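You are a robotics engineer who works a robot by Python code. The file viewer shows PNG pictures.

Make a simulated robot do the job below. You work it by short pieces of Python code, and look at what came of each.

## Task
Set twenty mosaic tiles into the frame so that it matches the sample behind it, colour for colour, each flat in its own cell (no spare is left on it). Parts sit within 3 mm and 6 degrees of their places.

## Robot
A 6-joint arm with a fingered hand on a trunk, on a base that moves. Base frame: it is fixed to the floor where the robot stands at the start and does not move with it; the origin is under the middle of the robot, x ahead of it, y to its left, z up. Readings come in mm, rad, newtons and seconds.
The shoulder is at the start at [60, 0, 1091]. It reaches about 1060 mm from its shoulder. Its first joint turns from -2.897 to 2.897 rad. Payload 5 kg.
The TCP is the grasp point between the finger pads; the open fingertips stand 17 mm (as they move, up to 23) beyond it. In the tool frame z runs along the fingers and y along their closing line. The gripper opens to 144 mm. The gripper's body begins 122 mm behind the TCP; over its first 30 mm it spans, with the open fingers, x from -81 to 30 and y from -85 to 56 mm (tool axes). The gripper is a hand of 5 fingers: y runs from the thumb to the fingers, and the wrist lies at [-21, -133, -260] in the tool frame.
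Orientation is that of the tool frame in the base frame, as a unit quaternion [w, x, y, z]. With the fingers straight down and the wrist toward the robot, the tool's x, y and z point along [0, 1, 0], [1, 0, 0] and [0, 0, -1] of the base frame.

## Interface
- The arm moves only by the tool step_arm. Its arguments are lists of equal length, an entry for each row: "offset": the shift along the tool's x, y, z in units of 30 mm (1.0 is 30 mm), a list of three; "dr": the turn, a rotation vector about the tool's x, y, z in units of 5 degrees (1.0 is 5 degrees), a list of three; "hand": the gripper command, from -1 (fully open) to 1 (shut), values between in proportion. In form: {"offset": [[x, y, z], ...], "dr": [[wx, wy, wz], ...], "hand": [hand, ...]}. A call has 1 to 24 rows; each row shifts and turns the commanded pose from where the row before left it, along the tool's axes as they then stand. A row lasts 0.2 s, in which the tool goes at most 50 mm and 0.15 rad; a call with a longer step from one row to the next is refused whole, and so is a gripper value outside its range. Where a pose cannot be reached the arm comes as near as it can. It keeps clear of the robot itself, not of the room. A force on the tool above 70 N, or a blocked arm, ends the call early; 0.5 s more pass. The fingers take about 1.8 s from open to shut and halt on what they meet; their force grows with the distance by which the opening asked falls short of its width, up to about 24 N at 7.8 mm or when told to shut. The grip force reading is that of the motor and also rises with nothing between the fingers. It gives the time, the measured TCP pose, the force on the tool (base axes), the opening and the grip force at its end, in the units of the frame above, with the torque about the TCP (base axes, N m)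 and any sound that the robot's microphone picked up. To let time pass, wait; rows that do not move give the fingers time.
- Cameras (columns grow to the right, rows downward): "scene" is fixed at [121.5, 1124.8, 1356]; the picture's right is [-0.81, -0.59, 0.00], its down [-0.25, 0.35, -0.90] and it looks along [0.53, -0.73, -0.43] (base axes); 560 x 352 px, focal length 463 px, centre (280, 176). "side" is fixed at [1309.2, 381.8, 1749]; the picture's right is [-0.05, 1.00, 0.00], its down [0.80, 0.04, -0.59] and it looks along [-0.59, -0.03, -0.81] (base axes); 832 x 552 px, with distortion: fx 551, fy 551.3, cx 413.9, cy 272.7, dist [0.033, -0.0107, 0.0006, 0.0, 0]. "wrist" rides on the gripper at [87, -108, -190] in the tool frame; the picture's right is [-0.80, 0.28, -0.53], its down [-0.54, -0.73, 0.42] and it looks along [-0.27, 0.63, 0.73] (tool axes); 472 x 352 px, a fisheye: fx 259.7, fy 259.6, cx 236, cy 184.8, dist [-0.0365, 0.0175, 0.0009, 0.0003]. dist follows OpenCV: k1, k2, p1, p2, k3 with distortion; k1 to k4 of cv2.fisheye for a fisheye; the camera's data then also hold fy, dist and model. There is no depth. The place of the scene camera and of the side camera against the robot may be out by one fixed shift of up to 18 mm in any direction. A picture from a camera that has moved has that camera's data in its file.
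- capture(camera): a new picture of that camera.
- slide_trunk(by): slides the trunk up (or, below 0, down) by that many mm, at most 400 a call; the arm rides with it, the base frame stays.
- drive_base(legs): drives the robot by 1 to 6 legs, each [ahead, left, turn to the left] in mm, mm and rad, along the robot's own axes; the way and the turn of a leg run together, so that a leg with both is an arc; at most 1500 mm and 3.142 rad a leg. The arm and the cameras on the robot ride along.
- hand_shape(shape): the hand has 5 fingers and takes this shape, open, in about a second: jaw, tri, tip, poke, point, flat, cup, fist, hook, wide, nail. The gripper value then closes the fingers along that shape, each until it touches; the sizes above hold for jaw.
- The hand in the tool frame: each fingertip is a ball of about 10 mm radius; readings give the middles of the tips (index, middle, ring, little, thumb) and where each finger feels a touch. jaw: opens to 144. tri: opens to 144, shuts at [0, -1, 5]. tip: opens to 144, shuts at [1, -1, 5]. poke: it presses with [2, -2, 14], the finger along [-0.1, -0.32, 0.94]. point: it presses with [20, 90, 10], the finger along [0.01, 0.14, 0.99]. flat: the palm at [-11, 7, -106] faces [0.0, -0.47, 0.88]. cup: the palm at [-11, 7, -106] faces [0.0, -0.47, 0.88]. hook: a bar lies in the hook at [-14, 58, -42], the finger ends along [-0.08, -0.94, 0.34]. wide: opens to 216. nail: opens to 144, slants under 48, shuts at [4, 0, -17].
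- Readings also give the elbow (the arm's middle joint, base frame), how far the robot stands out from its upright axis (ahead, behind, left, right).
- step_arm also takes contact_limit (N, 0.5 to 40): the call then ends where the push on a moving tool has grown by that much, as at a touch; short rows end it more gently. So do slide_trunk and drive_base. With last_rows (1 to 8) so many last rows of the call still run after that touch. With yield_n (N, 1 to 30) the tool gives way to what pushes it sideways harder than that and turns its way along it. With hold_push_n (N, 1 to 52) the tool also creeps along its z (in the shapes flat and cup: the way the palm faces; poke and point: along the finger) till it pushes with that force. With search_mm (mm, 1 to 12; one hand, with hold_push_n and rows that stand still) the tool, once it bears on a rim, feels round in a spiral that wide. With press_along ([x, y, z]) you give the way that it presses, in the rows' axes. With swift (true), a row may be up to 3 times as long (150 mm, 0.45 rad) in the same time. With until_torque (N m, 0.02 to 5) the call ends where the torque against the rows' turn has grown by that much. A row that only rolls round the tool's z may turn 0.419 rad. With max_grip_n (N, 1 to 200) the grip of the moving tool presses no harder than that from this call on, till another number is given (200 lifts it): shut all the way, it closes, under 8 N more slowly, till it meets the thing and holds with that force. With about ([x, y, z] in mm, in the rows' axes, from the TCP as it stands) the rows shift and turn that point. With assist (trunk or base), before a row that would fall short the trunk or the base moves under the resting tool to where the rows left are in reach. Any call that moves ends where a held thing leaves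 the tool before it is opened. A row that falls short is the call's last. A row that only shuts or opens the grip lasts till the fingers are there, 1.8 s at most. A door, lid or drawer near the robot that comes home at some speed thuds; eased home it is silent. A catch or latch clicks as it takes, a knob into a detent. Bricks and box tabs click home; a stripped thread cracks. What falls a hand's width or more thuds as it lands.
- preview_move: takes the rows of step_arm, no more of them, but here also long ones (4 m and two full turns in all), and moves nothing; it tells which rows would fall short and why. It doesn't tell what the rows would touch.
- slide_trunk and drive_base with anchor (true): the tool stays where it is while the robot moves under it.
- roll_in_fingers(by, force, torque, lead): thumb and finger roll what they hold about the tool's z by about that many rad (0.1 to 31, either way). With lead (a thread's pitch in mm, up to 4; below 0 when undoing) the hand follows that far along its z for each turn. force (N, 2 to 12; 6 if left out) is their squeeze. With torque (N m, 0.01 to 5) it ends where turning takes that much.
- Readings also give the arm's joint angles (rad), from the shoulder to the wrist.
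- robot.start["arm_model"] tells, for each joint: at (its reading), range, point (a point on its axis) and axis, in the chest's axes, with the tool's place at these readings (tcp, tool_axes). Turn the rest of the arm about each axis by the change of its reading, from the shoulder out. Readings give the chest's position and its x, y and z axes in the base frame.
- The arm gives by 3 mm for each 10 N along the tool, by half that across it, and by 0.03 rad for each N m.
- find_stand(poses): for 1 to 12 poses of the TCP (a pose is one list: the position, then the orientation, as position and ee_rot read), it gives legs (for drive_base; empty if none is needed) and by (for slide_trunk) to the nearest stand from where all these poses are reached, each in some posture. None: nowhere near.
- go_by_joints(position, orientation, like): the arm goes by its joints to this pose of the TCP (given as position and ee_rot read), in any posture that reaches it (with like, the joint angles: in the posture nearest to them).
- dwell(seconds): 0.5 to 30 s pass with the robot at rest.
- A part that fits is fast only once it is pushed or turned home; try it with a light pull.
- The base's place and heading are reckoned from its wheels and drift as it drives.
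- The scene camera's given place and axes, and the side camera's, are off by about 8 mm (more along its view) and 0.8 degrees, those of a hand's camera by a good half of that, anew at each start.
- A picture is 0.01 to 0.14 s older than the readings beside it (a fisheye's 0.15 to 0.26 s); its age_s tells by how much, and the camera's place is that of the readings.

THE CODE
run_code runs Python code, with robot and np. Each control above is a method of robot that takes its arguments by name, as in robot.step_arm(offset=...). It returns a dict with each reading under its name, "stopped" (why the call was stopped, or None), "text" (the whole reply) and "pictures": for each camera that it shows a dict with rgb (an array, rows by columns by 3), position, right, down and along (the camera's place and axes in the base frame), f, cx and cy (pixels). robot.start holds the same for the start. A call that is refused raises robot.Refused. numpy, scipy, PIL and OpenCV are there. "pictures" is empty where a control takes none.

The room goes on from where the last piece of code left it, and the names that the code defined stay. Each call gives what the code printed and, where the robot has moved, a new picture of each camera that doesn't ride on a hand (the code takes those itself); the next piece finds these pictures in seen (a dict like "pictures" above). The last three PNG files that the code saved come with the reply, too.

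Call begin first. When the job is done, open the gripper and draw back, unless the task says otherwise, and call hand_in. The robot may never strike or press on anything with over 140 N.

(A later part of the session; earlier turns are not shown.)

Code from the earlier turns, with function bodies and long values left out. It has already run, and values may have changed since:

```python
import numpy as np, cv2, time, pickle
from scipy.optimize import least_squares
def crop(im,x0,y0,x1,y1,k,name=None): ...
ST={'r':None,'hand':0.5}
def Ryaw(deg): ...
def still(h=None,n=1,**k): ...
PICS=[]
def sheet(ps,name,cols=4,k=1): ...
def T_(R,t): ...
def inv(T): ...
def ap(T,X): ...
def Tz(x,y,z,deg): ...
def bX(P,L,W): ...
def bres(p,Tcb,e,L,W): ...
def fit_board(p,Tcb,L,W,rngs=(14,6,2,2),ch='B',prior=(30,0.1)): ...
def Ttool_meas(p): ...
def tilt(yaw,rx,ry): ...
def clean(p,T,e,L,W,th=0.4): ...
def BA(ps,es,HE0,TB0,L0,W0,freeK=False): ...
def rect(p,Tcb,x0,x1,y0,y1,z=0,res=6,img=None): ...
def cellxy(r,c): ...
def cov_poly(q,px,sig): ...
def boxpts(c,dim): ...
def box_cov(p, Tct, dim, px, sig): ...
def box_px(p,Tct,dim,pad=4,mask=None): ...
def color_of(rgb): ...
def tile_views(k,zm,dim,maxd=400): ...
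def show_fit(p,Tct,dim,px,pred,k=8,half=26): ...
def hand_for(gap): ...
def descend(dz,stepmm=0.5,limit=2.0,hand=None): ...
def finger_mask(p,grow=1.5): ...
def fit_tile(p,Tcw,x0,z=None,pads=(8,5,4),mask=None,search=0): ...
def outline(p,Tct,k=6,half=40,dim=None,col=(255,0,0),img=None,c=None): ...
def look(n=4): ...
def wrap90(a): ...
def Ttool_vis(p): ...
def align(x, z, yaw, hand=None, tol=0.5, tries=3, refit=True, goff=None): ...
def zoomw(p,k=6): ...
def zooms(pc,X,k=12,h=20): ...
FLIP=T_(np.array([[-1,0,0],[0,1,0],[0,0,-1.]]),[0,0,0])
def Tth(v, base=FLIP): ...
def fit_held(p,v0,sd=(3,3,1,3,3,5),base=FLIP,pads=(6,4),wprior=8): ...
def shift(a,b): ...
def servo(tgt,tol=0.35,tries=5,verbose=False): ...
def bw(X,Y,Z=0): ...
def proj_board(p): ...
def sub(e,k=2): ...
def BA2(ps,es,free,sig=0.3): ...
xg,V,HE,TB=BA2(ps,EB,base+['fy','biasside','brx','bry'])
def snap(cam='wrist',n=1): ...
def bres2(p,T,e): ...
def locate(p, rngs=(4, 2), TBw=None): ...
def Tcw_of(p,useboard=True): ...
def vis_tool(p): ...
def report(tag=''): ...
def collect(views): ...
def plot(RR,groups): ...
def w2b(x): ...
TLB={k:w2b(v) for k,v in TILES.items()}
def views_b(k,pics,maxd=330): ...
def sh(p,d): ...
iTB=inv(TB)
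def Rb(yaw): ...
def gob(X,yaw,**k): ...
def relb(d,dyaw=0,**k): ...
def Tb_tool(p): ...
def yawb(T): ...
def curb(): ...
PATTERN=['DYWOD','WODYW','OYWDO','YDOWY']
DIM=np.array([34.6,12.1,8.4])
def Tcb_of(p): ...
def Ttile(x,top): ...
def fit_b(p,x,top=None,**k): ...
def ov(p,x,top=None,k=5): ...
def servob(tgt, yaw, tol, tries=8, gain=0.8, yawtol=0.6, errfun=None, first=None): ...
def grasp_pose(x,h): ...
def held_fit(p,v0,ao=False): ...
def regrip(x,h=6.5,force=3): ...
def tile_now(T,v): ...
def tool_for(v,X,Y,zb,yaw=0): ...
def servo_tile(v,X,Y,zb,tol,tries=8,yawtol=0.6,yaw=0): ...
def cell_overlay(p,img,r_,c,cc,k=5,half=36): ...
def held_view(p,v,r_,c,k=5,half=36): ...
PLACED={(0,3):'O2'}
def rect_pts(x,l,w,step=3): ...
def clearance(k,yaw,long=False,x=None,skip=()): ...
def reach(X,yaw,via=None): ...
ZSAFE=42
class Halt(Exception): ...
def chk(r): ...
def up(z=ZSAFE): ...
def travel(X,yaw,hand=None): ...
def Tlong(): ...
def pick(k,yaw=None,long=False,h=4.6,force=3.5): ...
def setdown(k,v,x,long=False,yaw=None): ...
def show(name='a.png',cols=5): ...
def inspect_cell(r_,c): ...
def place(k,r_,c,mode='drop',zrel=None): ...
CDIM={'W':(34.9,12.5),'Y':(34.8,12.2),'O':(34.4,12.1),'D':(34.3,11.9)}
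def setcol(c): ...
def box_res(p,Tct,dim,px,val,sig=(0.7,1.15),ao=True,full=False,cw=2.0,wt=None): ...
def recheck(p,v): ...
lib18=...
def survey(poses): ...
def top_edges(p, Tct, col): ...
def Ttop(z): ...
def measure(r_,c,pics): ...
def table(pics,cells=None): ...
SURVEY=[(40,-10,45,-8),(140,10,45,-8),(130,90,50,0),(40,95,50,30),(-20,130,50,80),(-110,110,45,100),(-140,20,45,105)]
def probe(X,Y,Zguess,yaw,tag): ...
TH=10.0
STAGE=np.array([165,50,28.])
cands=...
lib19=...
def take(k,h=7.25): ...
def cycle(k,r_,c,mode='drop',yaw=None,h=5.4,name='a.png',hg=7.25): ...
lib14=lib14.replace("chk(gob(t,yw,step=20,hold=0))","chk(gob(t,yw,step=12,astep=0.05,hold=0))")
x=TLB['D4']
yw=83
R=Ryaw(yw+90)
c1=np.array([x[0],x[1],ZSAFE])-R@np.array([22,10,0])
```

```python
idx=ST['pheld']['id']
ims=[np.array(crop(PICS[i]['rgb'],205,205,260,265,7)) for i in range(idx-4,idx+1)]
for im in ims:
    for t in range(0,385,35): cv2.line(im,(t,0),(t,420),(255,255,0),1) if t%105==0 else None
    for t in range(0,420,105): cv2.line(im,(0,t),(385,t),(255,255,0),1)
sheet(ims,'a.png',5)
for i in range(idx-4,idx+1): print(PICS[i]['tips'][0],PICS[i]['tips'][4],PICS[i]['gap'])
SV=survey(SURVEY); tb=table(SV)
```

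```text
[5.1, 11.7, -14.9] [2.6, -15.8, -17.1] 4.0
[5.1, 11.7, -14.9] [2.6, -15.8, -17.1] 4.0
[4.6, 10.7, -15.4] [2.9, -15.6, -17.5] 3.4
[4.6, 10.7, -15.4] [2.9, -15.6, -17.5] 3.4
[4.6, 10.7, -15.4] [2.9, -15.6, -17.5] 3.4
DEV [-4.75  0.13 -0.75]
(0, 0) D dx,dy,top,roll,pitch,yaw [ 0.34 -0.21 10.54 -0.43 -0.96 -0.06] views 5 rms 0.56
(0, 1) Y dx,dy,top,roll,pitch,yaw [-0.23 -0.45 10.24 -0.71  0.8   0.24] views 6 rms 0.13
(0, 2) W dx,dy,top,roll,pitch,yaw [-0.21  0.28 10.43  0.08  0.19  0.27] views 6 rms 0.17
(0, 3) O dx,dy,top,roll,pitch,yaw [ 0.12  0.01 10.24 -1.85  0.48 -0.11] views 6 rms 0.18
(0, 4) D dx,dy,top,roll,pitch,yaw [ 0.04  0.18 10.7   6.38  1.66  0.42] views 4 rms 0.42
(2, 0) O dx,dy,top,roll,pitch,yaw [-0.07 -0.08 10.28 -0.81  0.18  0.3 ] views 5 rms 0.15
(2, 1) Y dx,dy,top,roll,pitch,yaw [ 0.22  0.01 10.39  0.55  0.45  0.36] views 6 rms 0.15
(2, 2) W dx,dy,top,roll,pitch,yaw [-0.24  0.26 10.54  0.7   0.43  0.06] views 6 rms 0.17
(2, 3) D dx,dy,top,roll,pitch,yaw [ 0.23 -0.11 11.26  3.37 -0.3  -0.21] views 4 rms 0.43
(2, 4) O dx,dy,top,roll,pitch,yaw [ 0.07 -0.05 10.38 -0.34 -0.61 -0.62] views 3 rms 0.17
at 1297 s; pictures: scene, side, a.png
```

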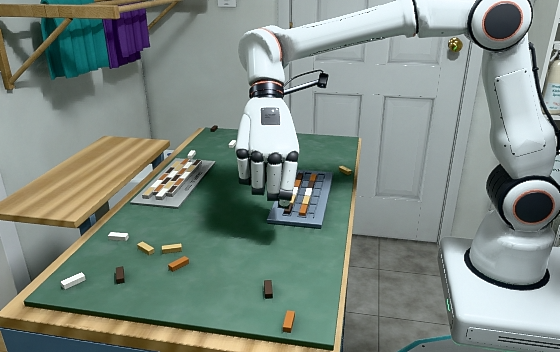

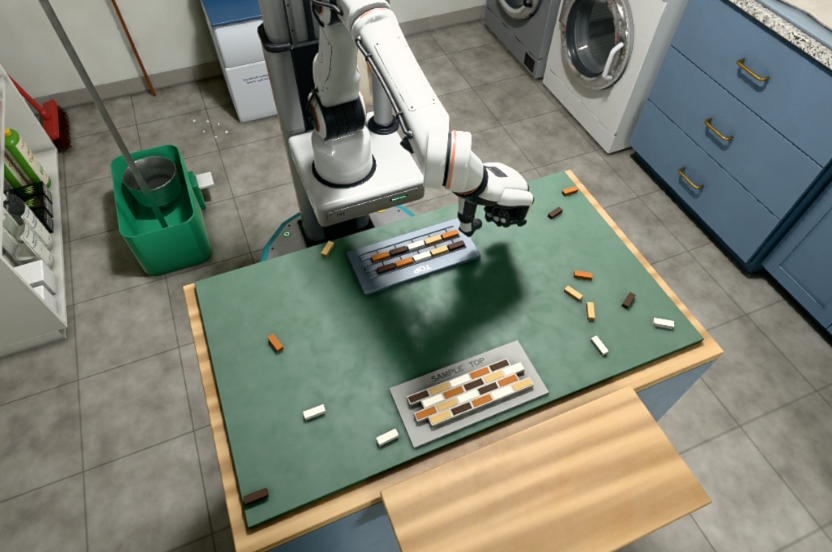

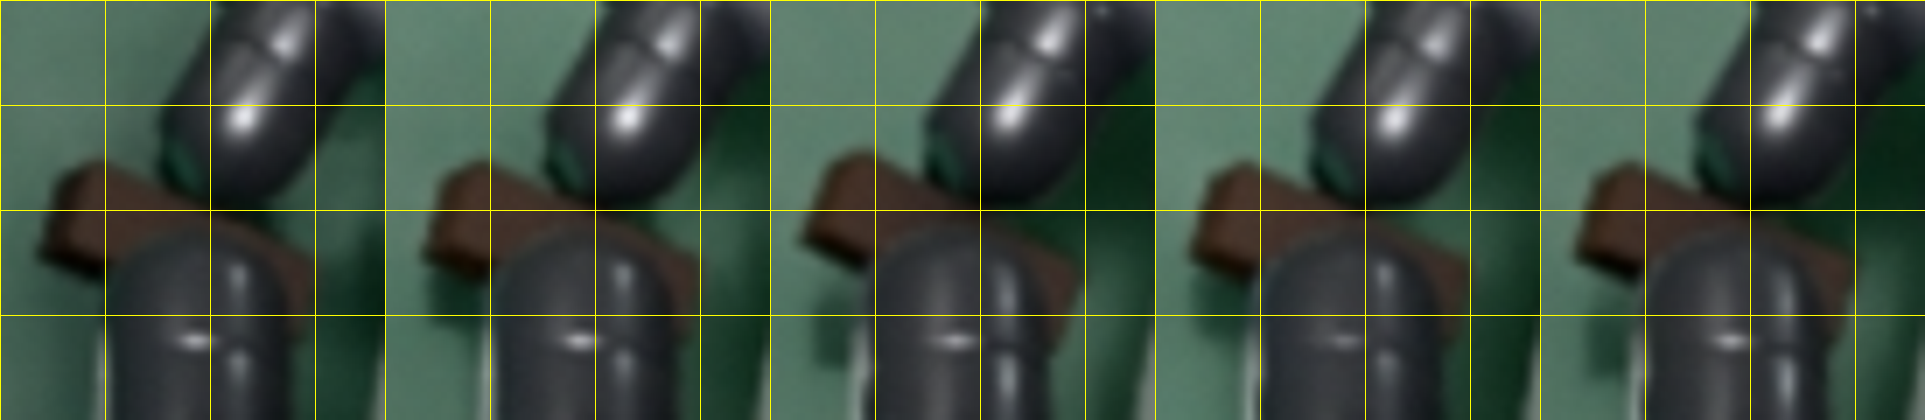

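```python
def probe_cell(rc,dy=0,dx=0):
    X,Y=cellxy(*rc); c=np.array([X+dx,Y+dy,0])-Ryaw(-7+90)@np.array([0.5,-1,0]); out=[]
    if curb()[2]<22 and abs(yawb(TB[:3,:3].T@ST['R'])+7)<3 and np.abs(curb()[:2]).max()<110 and ST['hand']>0.95: gob([c[0],c[1],14],-7,step=15)
    else: travel(c,-7,hand=hand_for(1.5)); gob([c[0],c[1],14],-7,step=10)
    gob([c[0],c[1],7.5],-7,step=3); p,T,e,ey,n,ok=servob([c[0],c[1],6.8],-7,(1,0.7,0.8),4,yawtol=3)
    for i in range(14):
        relb([0,0,-0.55]); r=still(None,4); p=snap(); T=Tb_tool(p); F=r['mean force'][2]
        out.append((T[2,3],F))
        if F>1.8: break
    print(rc,PATTERN[rc[0]][rc[1]],' '.join('%.2f/%.1f'%o for o in out[-5:]))
    gob([c[0],c[1],14],-7,step=3,hold=0); return out
for rc in [(0,0),(0,4),(2,3)]: probe_cell(rc)
up()
sheet([rect(p,Tcb_of(p),-112,112,-42,32,z=10,res=4) for p in SV[:6]],'a.png',2)
```

```text
(0, 0) D 4.82/0.0 3.41/0.8 3.40/0.8 3.42/0.8 3.12/2.6
(0, 4) D 4.30/-0.1 3.44/1.5 3.42/1.6 3.42/1.7 2.57/2.3
(2, 3) D 4.30/0.1 3.33/0.9 3.19/1.0 3.30/0.9 2.62/2.7
at 1360 s; pictures: scene, side, a.png
```

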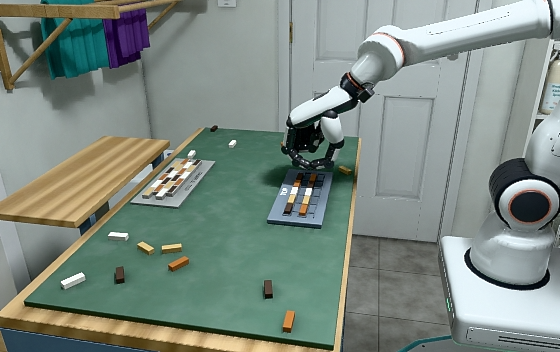

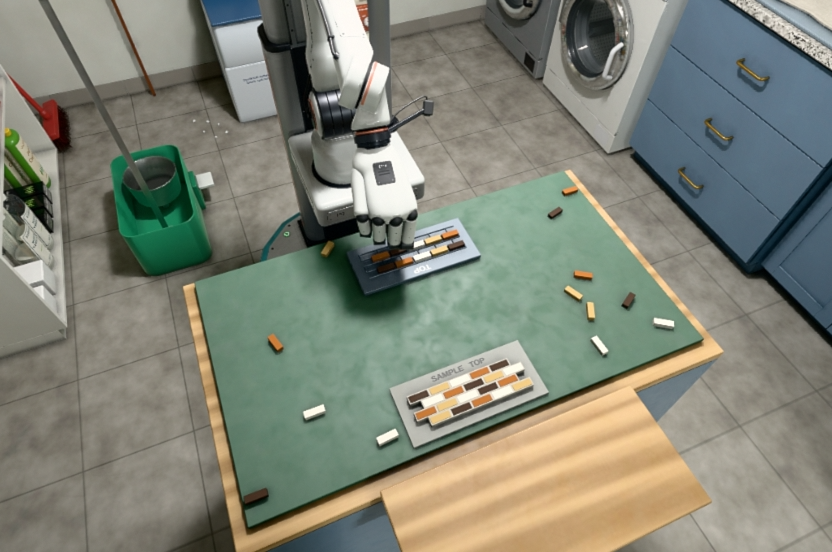

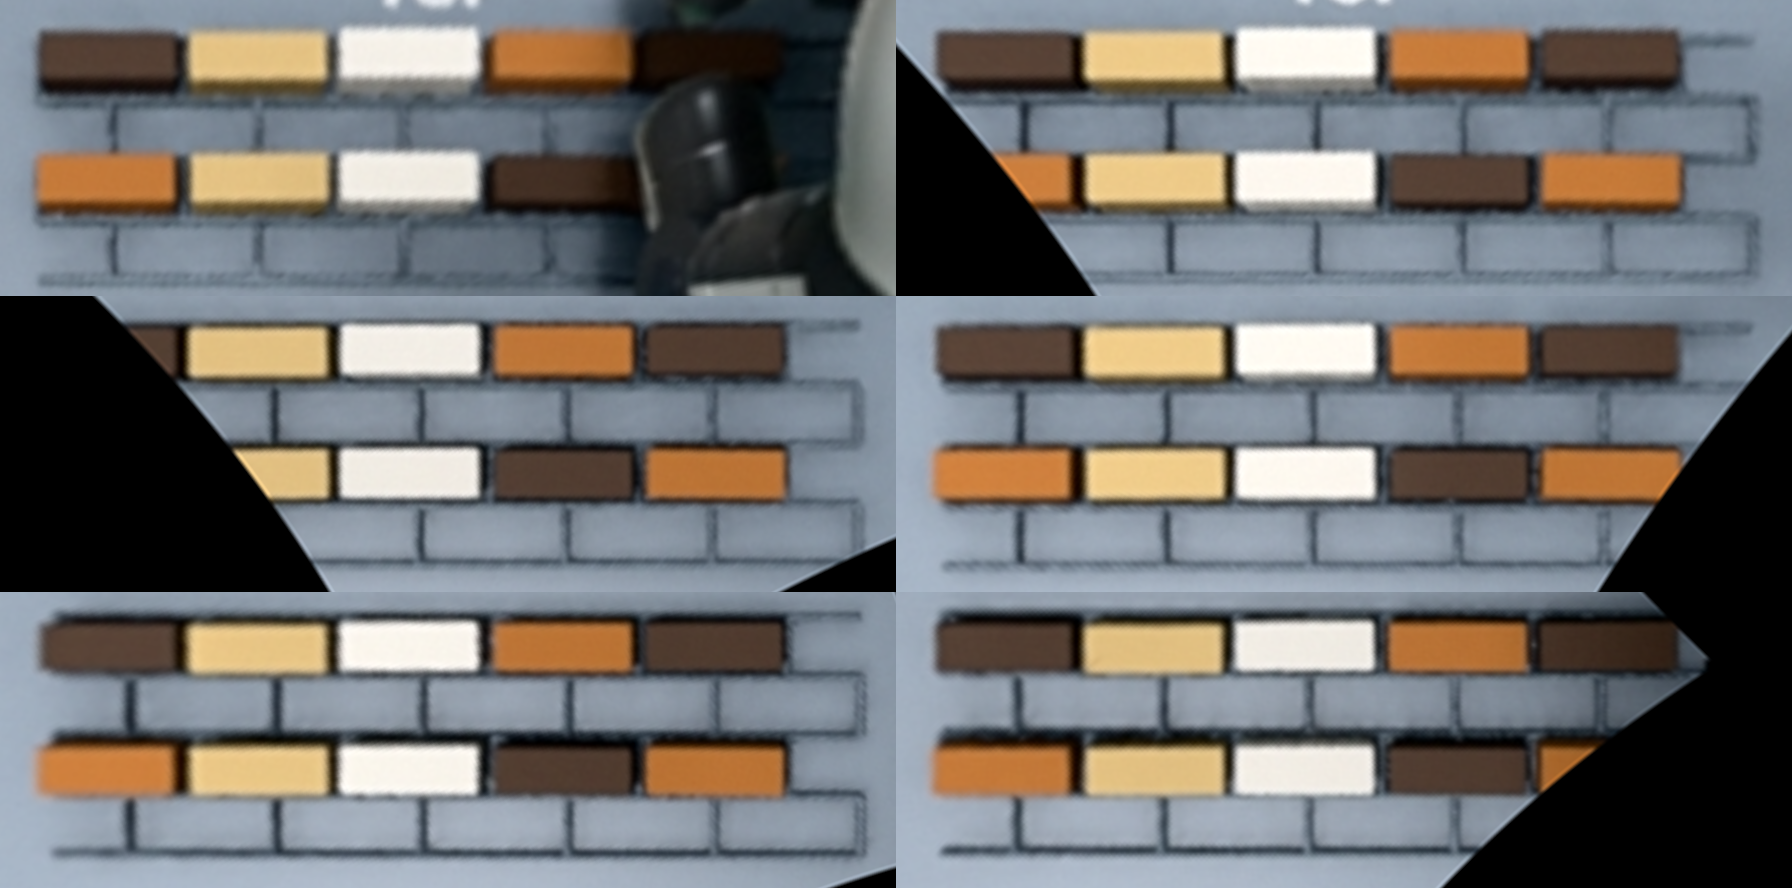

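```python
cycle('W0',3,3)
```

```text
W0 seen [279.56 242.56  -0.35] moved [ 1.17 -2.95 -0.26] rms 3.1 [227. 223. 213.] W [0 0 0 0]
  picked h 5.9 gap 2.5 3.4 ff 3.7 v [-1.51 -0.85 -7.01  8.84  0.54  8.53] rms 3.0 [[-1.4, 4.1, -7.2], [0.0, -7.9, -6.3]]
  set down [165.23  50.65  27.97] dz -0.5 F 1.3 rms 3.4
regrip n 5 h 7.23 v [ 1.28 -1.93 -9.06  0.    0.    6.94] rms 2.9 gap 3.1 ff 3.3 F [-0.08, -0.07, 0.1] [90 59 41 19]
  lifted v [ 1.27 -2.09 -9.06  0.   -0.    7.75] rms 4.6 gap 3.0 ff 3.3 [[-1.8, 4.4, -5.4], None, None, None, [-2.2, -7.9, -6.5]]
  lit v [ 1.24 -2.04  7.77] rms 3.9 W 3.0
  recheck yaw 7.76 -> 7.84 -> 8.27
  release at [0.27 0.21 3.49] yaw 0.13 tries 3 4 F [-0.07, -0.23, 0.69] gap 2.8 ff 3.2 [58 64  0 41] 0.06
  cell (3, 3) off [-0.02  0.26 -0.12] rms 5.3 W [88 68 41  6]
at 1430 s; pictures: scene, side, a.png
```

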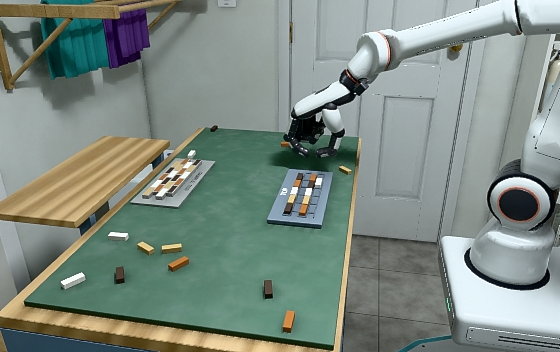

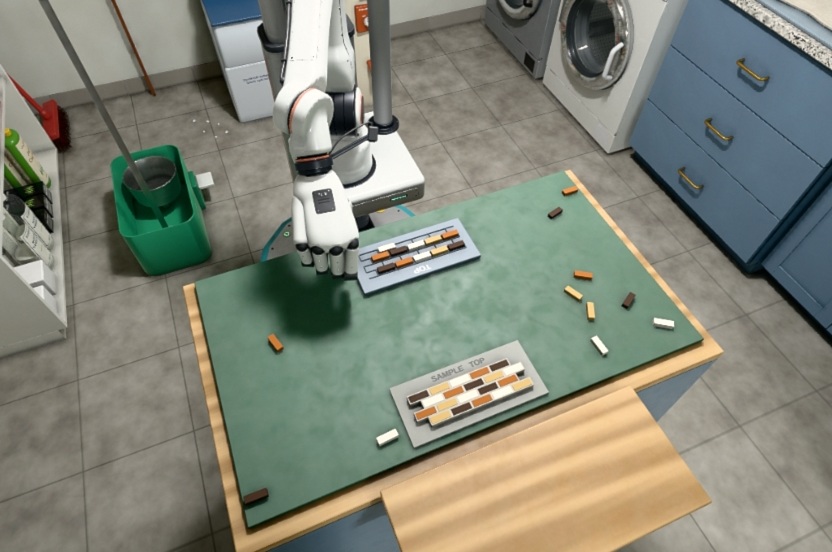

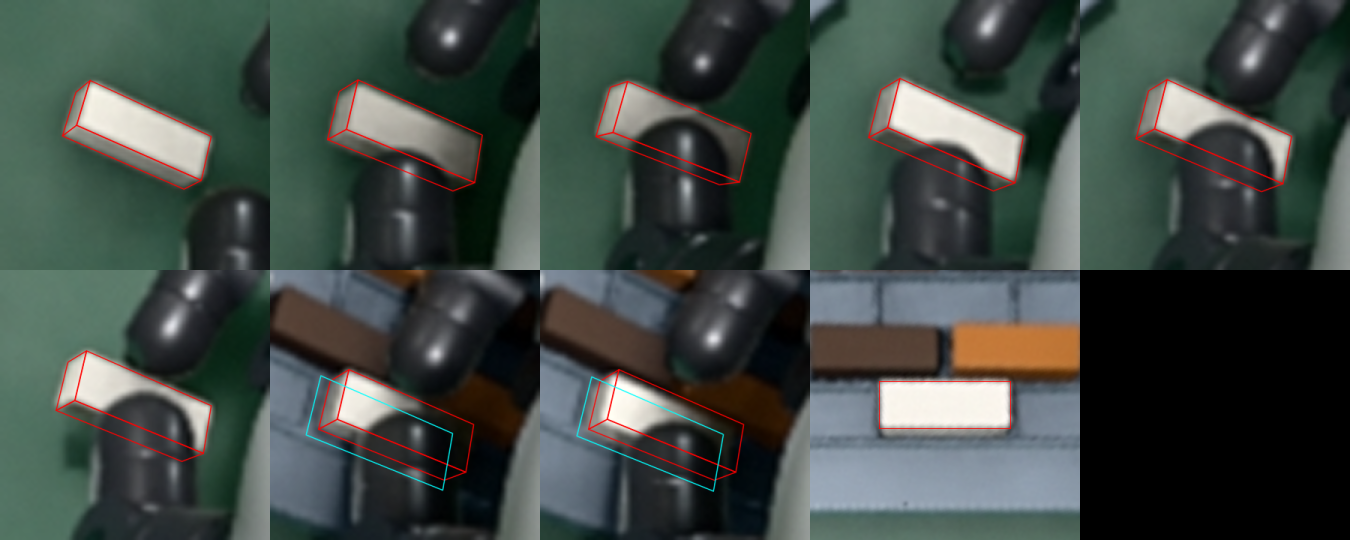

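```python
def canpick(k,yw,long=False):
    x=TLB[k]; R=Ryaw(yw+90); c1=np.array([x[0],x[1],ZSAFE])-R@np.array([22 if not long else 30,10,0])
    t=reach([x[0],x[1],-13],yw,[(c1,yw)]); print(k,yw,clearance(k,yw,long),t[:150]); return t.startswith('every')
ok=canpick('D3',16) and cycle('D3',3,1)
if ok: canpick('O1',-80) and cycle('O1',3,2,yaw=-80,name='b.png')
```

```text
D3 16 (39, 'O4') every row is in reach
D3 seen [-325.8     8.51   15.46] moved [-3.23 -0.03 -8.59] rms 2.0 [83. 62. 50.] D [12  0  0 10]
HALT D3 tile fit doubtful
at 1437 s; pictures: scene, side, a.png
```

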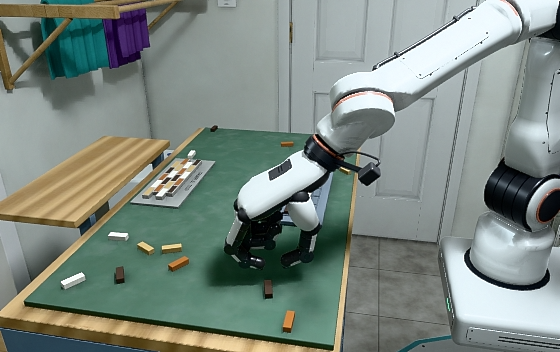

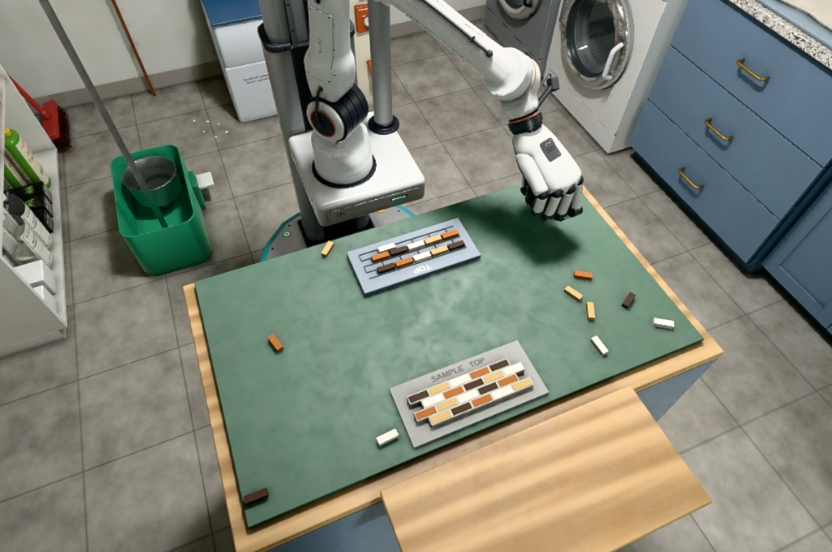

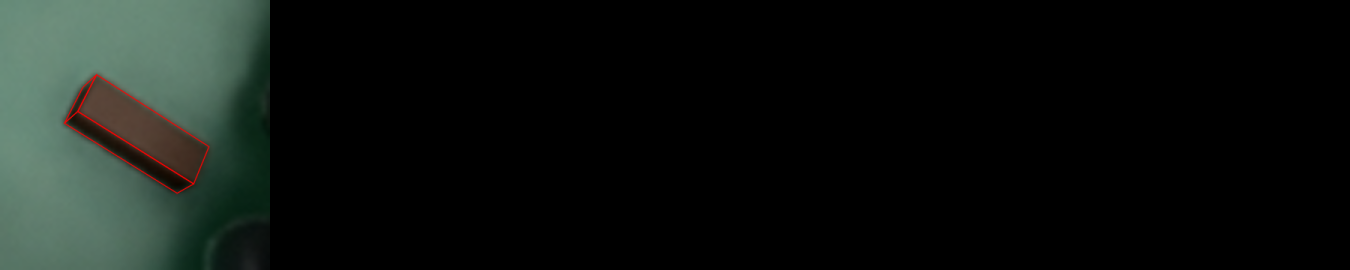

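```python
TLB['D3']=np.array([-325.8,8.5,15.5])
ok=cycle('D3',3,1)
if ok: canpick('O1',-80) and cycle('O1',3,2,yaw=-80,name='b.png')
```

```text
D3 seen [-326.09    8.49   15.46] moved [-0.29 -0.01 -0.04] rms 1.9 [67. 48. 36.] D [0 0 0 0]
  picked h 5.2 gap 5.9 5.4 ff 3.5 v [  2.32  -1.52 -11.17  10.77  -1.64   7.06] rms 1.3 [[-0.4, 5.3, -7.9], [-1.3, -7.3, -7.7]]
  set down [161.81  51.62  27.46] dz 0.3 F 0.3 rms 2.0
regrip n 3 h 7.22 v [ 0.99 -1.54 -9.08  0.    0.    7.41] rms 2.3 gap 4.1 ff 3.0 F [0.26, -0.31, 0.22] [90 59 41 19]
  lifted v [ 1.22 -1.25 -9.08  0.    0.    6.27] rms 3.0 gap 4.1 ff 3.5 [[-2.2, 3.1, -7.3], None, None, None, [-2.3, -7.6, -7.6]]
  lit v [ 1.25 -1.2   6.  ] rms 2.4 D 4.1
  recheck yaw 6.14 -> 6.97 -> 6.89
  release at [ 0.22 -0.04  3.43] yaw 0.03 tries 1 9 F [-0.13, 0.11, 0.96] gap 4.2 ff 3.0 [40 34  0 41] 0.08
  F after opening [0.12, 0.25, 1.36]
  cell (3, 1) off [0.3  0.36 0.46] rms 4.4 D [69 75  0 41]
O1 -80 (115, 'frame') every row is in reach
O1 seen [307.66  91.31 -72.25] moved [ 0.92 -1.59  0.4 ] rms 1.7 [67. 35.  1.] O [0 0 0 0]
  picked h 5.5 gap 3.3 3.3 ff 3.2 v [  0.87  -2.43 -11.3    7.41   2.1    8.67] rms 2.3 [[-0.9, 5.6, -6.6], [-1.8, -8.6, -6.7]]
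  set down [164.17  49.87  22.62] dz -0.0 F 2.6 rms 2.9
regrip n 3 h 7.61 v [ 0.11 -1.26 -8.69  0.    0.    3.97] rms 3.1 gap 3.4 ff 3.0 F [0.26, 0.26, 0.06] [93 50 41 19]
  lifted v [ 0.17 -1.28 -8.69  0.    0.    4.09] rms 4.3 gap 3.4 ff 3.7 [[-2.1, 4.3, -5.8], None, None, None, [-1.6, -8.0, -6.4]]
  lit v [-0.05 -1.62  8.92] rms 4.4 O 3.2
  lit v [-0.05 -1.42  7.22] rms 5.0 O 3.7
  lit v [ 0.04 -0.88  4.6 ] rms 3.8 O 3.9
  lit v [ 0.11 -0.8   4.38] rms 4.0 O 3.9
  recheck yaw 4.49 -> 12.05 -> 10.52
  release at [-0.24 -0.03  3.26] yaw -0.22 tries 2 5 F [-0.18, -0.24, 0.02] gap 3.4 ff 3.1 [42 49  0 41] 0.06
  cell (3, 2) off [-0.13  0.26  1.3 ] rms 4.9 O [82 76  1 22]
at 1587 s; pictures: scene, side, a.png, b.png
```

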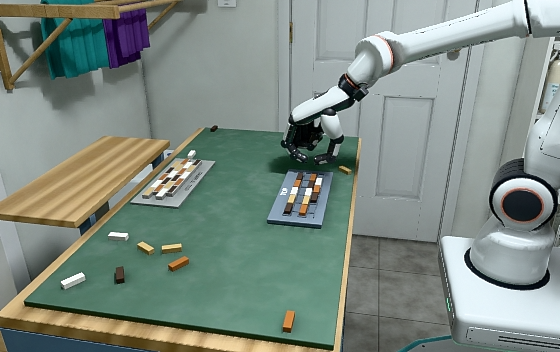

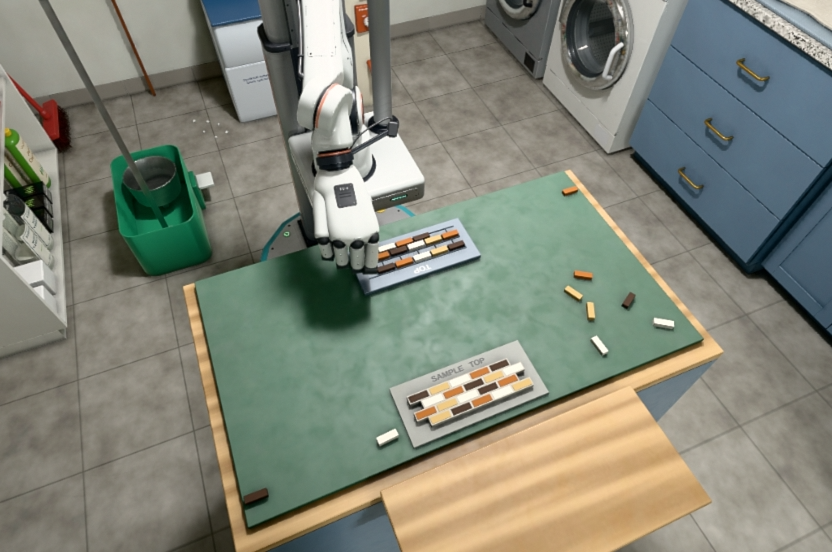

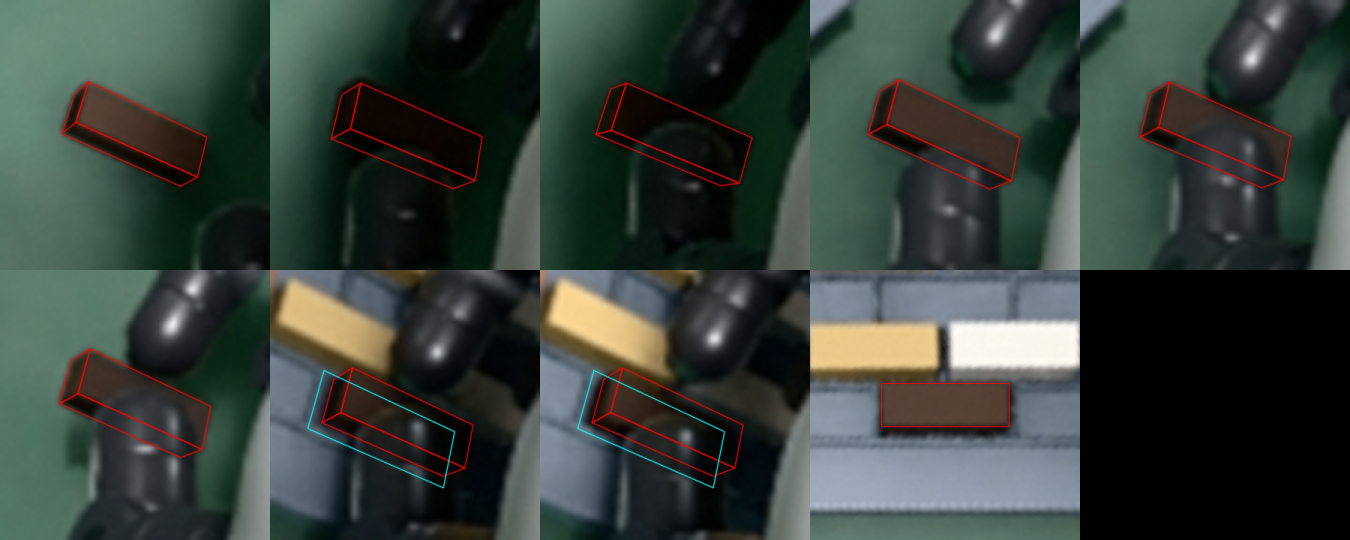

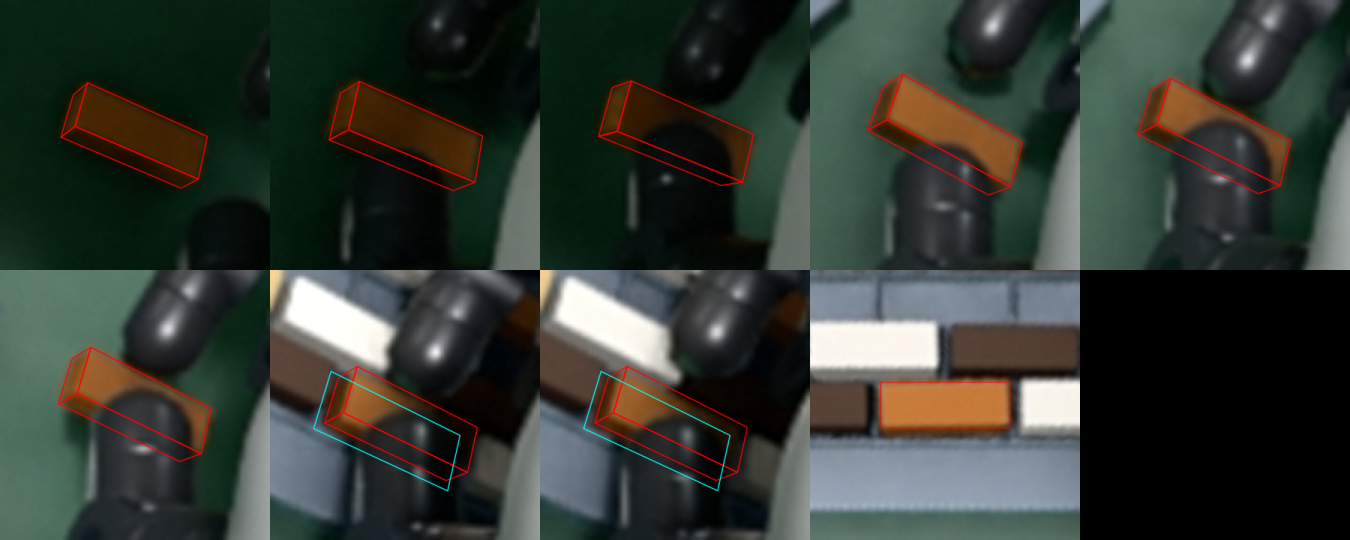

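```python
lib18=lib18.replace("g[i,j]>6]","g[i,j]>(3 if col=='D' else 6)]"); exec(lib18)
SV=survey(SURVEY[:6]); tb=table(SV,[(3,1),(3,2),(3,3),(2,1),(2,2),(2,3),(2,4),(0,0),(0,4)])
sheet([rect(p,Tcb_of(p),-112,112,-42,32,z=10,res=4) for p in SV[:6]],'a.png',2)
```

```text
(0, 0) D dx,dy,top,roll,pitch,yaw [ 0.44 -0.55 10.76 -1.47 -1.33  0.02] views 4 rms 0.51
(0, 4) D dx,dy,top,roll,pitch,yaw [ 0.04 -0.12 10.52  8.1   0.07  0.25] views 4 rms 0.43
(2, 1) Y dx,dy,top,roll,pitch,yaw [-0.19 -0.11 10.54 -1.77 -0.38  0.13] views 5 rms 0.18
(2, 2) W dx,dy,top,roll,pitch,yaw [-0.21  0.22 10.78 -2.24 -0.06  0.15] views 6 rms 0.18
(2, 3) D dx,dy,top,roll,pitch,yaw [-0.25 -0.1  11.04  2.43  1.16 -0.52] views 4 rms 0.32
(2, 4) O dx,dy,top,roll,pitch,yaw [ 0.17 -0.09 10.49 -2.14  1.31 -0.4 ] views 3 rms 0.17
(3, 1) D dx,dy,top,roll,pitch,yaw [ 0.06 -0.04 10.4  -5.1  -0.01  0.13] views 5 rms 0.37
(3, 2) O dx,dy,top,roll,pitch,yaw [-0.16  0.15 10.52  2.33  0.74  1.2 ] views 5 rms 0.22
(3, 3) W dx,dy,top,roll,pitch,yaw [-0.16  0.18 10.7   5.79  0.99 -0.38] views 3 rms 0.15
at 1608 s; pictures: scene, side, a.png
```

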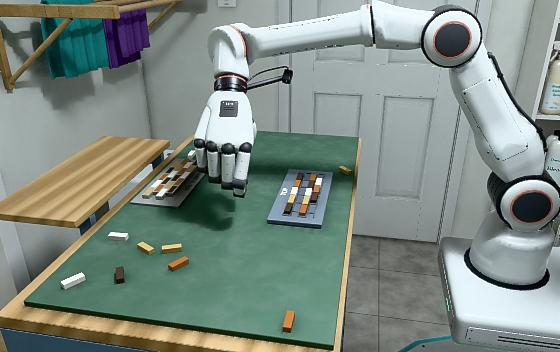

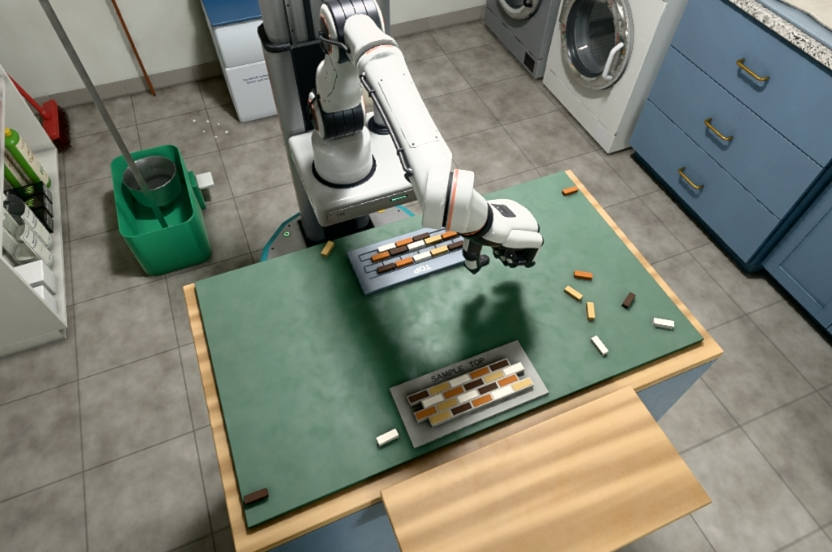

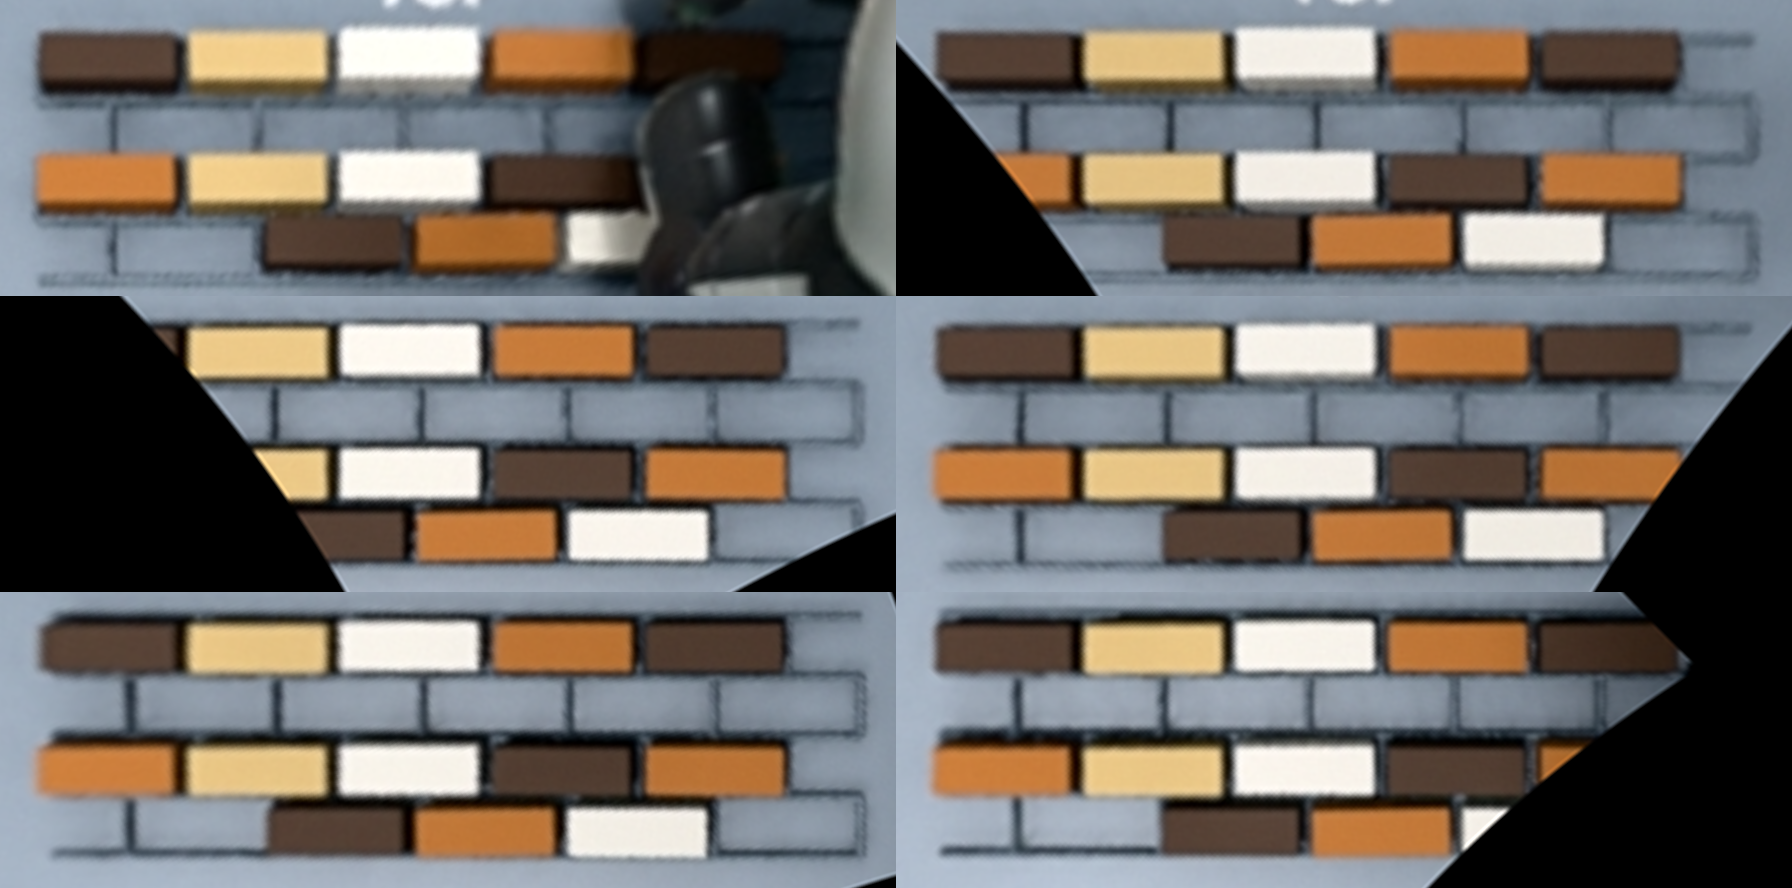

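```python
lib20=r'''
def place(k,r_,c,mode='drop'):
    assert PATTERN[r_][c]==k[0] and (r_,c) not in PLACED
    v=ST['v'].copy(); X,Y=cellxy(r_,c); zrel=4.45-v[2]-TH
    def adapt(p):
        a=recheck(p,v)[5]; print('  recheck %.1f -> %.1f'%(v[5],a),end='')
        if abs(a-0.8-v[5])>2.0:
            v[5]=np.clip(a-0.8,3.5,9.5); print(' (taken)',end=''); return True
        return False
    t,yw=tool_for(v,X,Y,22); chk(gob(t,yw,step=12,astep=0.05,hold=0))
    t,yw=tool_for(v,X,Y,13.5); chk(gob(t,yw,step=6))
    p,T,e,ey,n0,ok=servo_tile(v,X,Y,12.8,(0.8,0.8,1.0),5)
    if min(p['nb'][:2])<8 or max(p['nb'][2:])<15 or p['rms']>0.25: raise Halt('frame fit weak %s %.2f'%(p['nb'],p['rms']))
    if ST['r']['finger_force']<1.5 or ST['r']['finger_gap']<1.5: raise Halt('no tile in hand')
    if adapt(p): p,T,e,ey,n0,ok=servo_tile(v,X,Y,12.8,(0.8,0.8,1.0),5)
    chk(relb([e[0]*.5,e[1]*.5,e[2]+zrel+1.3-12.8],step=1.5))
    for j in range(3):
        p,T,e,ey,n,ok=servo_tile(v,X,Y,zrel,(0.4,0.3,0.4),22,yawtol=0.5)
        if not ok: raise Halt('not lined up %s'%e)
        if j==2 or not adapt(p): break
    t,a=tile_now(T,v); r=ST['r']
    print('\n  release at',t-[X,Y,0],'yaw %.2f'%a,'tries',n0,n,'F',r['mean force'],'gap',r['finger_gap'],'ff',r['finger_force'],p['nb'],'%.2f'%p['rms'])
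    ST['ims'].append(held_view(p,v,r_,c))
    if r['finger_force']<1.5 or r['finger_gap']<1.5: raise Halt('no tile in hand')
    still(hand_for(12),7); p=look(2); ST['ims'].append(held_view(p,v,r_,c)); F=ST['r']['mean force']
    if abs(F[2])>0.8: print('  F after opening',F)
    chk(relb([0,0,6],step=1.5,hold=0)); chk(relb([0,0,22],step=8,hold=0))
    PLACED[(r_,c)]=k; del TLB[k]
    return inspect_cell(r_,c)
'''
open('lib20.py','w').write(lib20); exec(lib20)
canpick('Y4',54) and cycle('Y4',3,0,yaw=54)
```

```text
Y4 54 (4, 'Y3') every row is in reach
Y4 seen [-255.88  249.37   61.34] moved [-0.27 -0.27 -0.75] rms 2.4 [214. 181. 120.] Y [0 0 0 0]
  picked h 4.6 gap 5.3 5.4 ff 3.5 v [ 0.16  0.62 -9.65  1.57 -3.2   5.66] rms 3.1 [[0.3, 5.1, -8.3], [-2.8, -7.2, -8.4]]
  set down [163.5   51.85  26.27] dz 0.1 F 0.4 rms 2.8
regrip n 4 h 7.35 v [ 1.1  -0.81 -8.95  0.    0.    5.8 ] rms 2.8 gap 4.3 ff 3.3 F [-0.05, -0.27, -0.1] [93 55 41 16]
  lifted v [ 1.03 -0.89 -8.95  0.   -0.    6.  ] rms 3.6 gap 4.1 ff 3.7 [[-2.7, 5.0, -7.1], None, None, None, [0.0, -7.7, -7.4]]
  lit v [ 0.68 -0.97  9.16] rms 3.4 Y 4.3
  lit v [ 0.87 -1.04  7.98] rms 3.6 Y 4.2
  lit v [ 0.81 -0.98  7.74] rms 3.6 Y 4.2
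  recheck 7.9 -> 5.2 (taken)  recheck 4.4 -> 7.8 (taken)  recheck 7.0 -> 10.1 (taken)
  release at [-0.29  0.35  3.82] yaw -0.13 tries 2 10 F [-0.08, -0.05, 0.03] gap 4.9 ff 3.0 [27 18  0 41] 0.08
  cell (3, 0) off [-0.99  1.09 -7.65] rms 5.3 Y [53 59  0 41]
at 1721 s; pictures: scene, side, a.png
```

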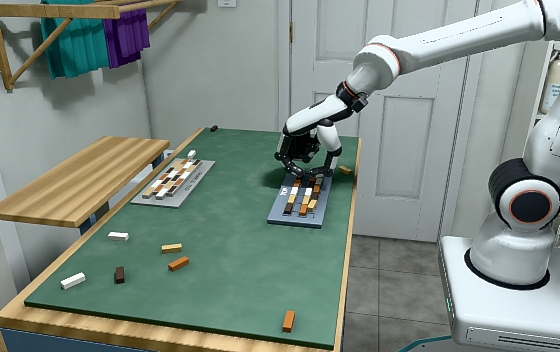

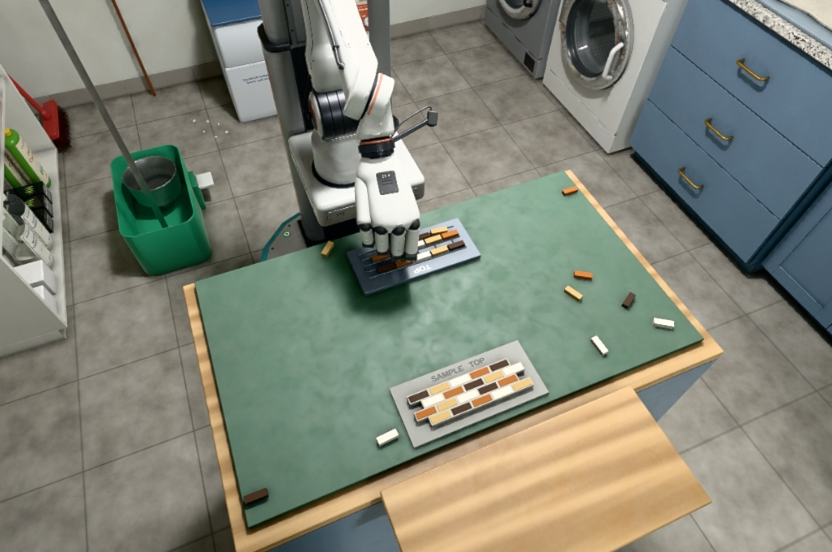

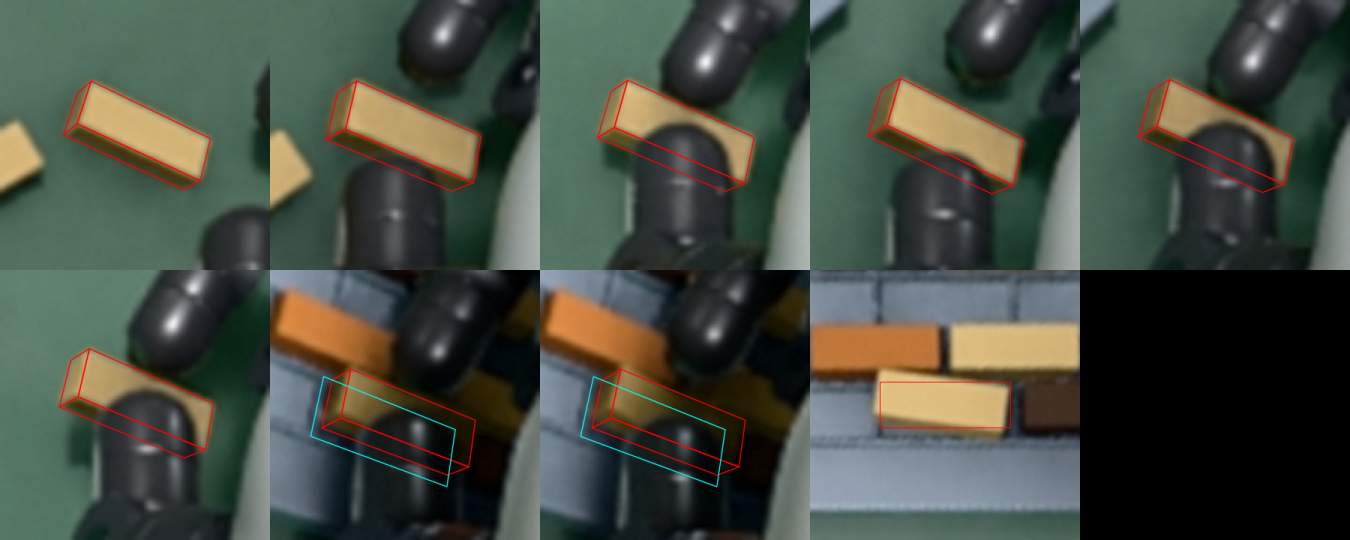

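```python
i0=ST['pheld']['id']; seq=PICS[i0:-1]; print(len(seq))
setcol('Y'); v=ST['v']; ims=[]
for p in seq:
    a=recheck(p,v)[5]; im=outline(p,inv(HE)@Tth(v),k=6,half=22,c=np.array([226,232])); cv2.putText(im,'%.1f z%.1f'%(a,Tb_tool(p)[2,3]),(4,20),0,0.6,(255,255,0),2); ims.append(im)
sheet(ims[:28],'a.png',7)
SV=survey([(40,-10,45,-8),(10,40,45,0),(20,80,50,30),(-40,110,50,80),(-130,100,45,100)])
lib18=lib18.replace("def measure(r_,c,pics):\n    X,Y=cellxy(r_,c); z=np.array([X,Y,TH,0,0,0.])","def measure(r_,c,pics,z0=(0,0,0,0,0,0)):\n    X,Y=cellxy(r_,c); z=np.array([X,Y,TH,0,0,0.])+z0"); exec(lib18)
print(measure(3,0,SV,(-1,0,2.5,0,0,-7.6)))
sheet([rect(p,Tcb_of(p),-110,-20,-45,0,z=10,res=6) for p in SV],'b.png',3)
```

```text
31
(array([-0.99,  0.07, 13.5 ,  1.46, -0.9 , -7.77]), 5, np.float64(0.15366472826106287))
at 1738 s; pictures: scene, side, a.png, b.png
```

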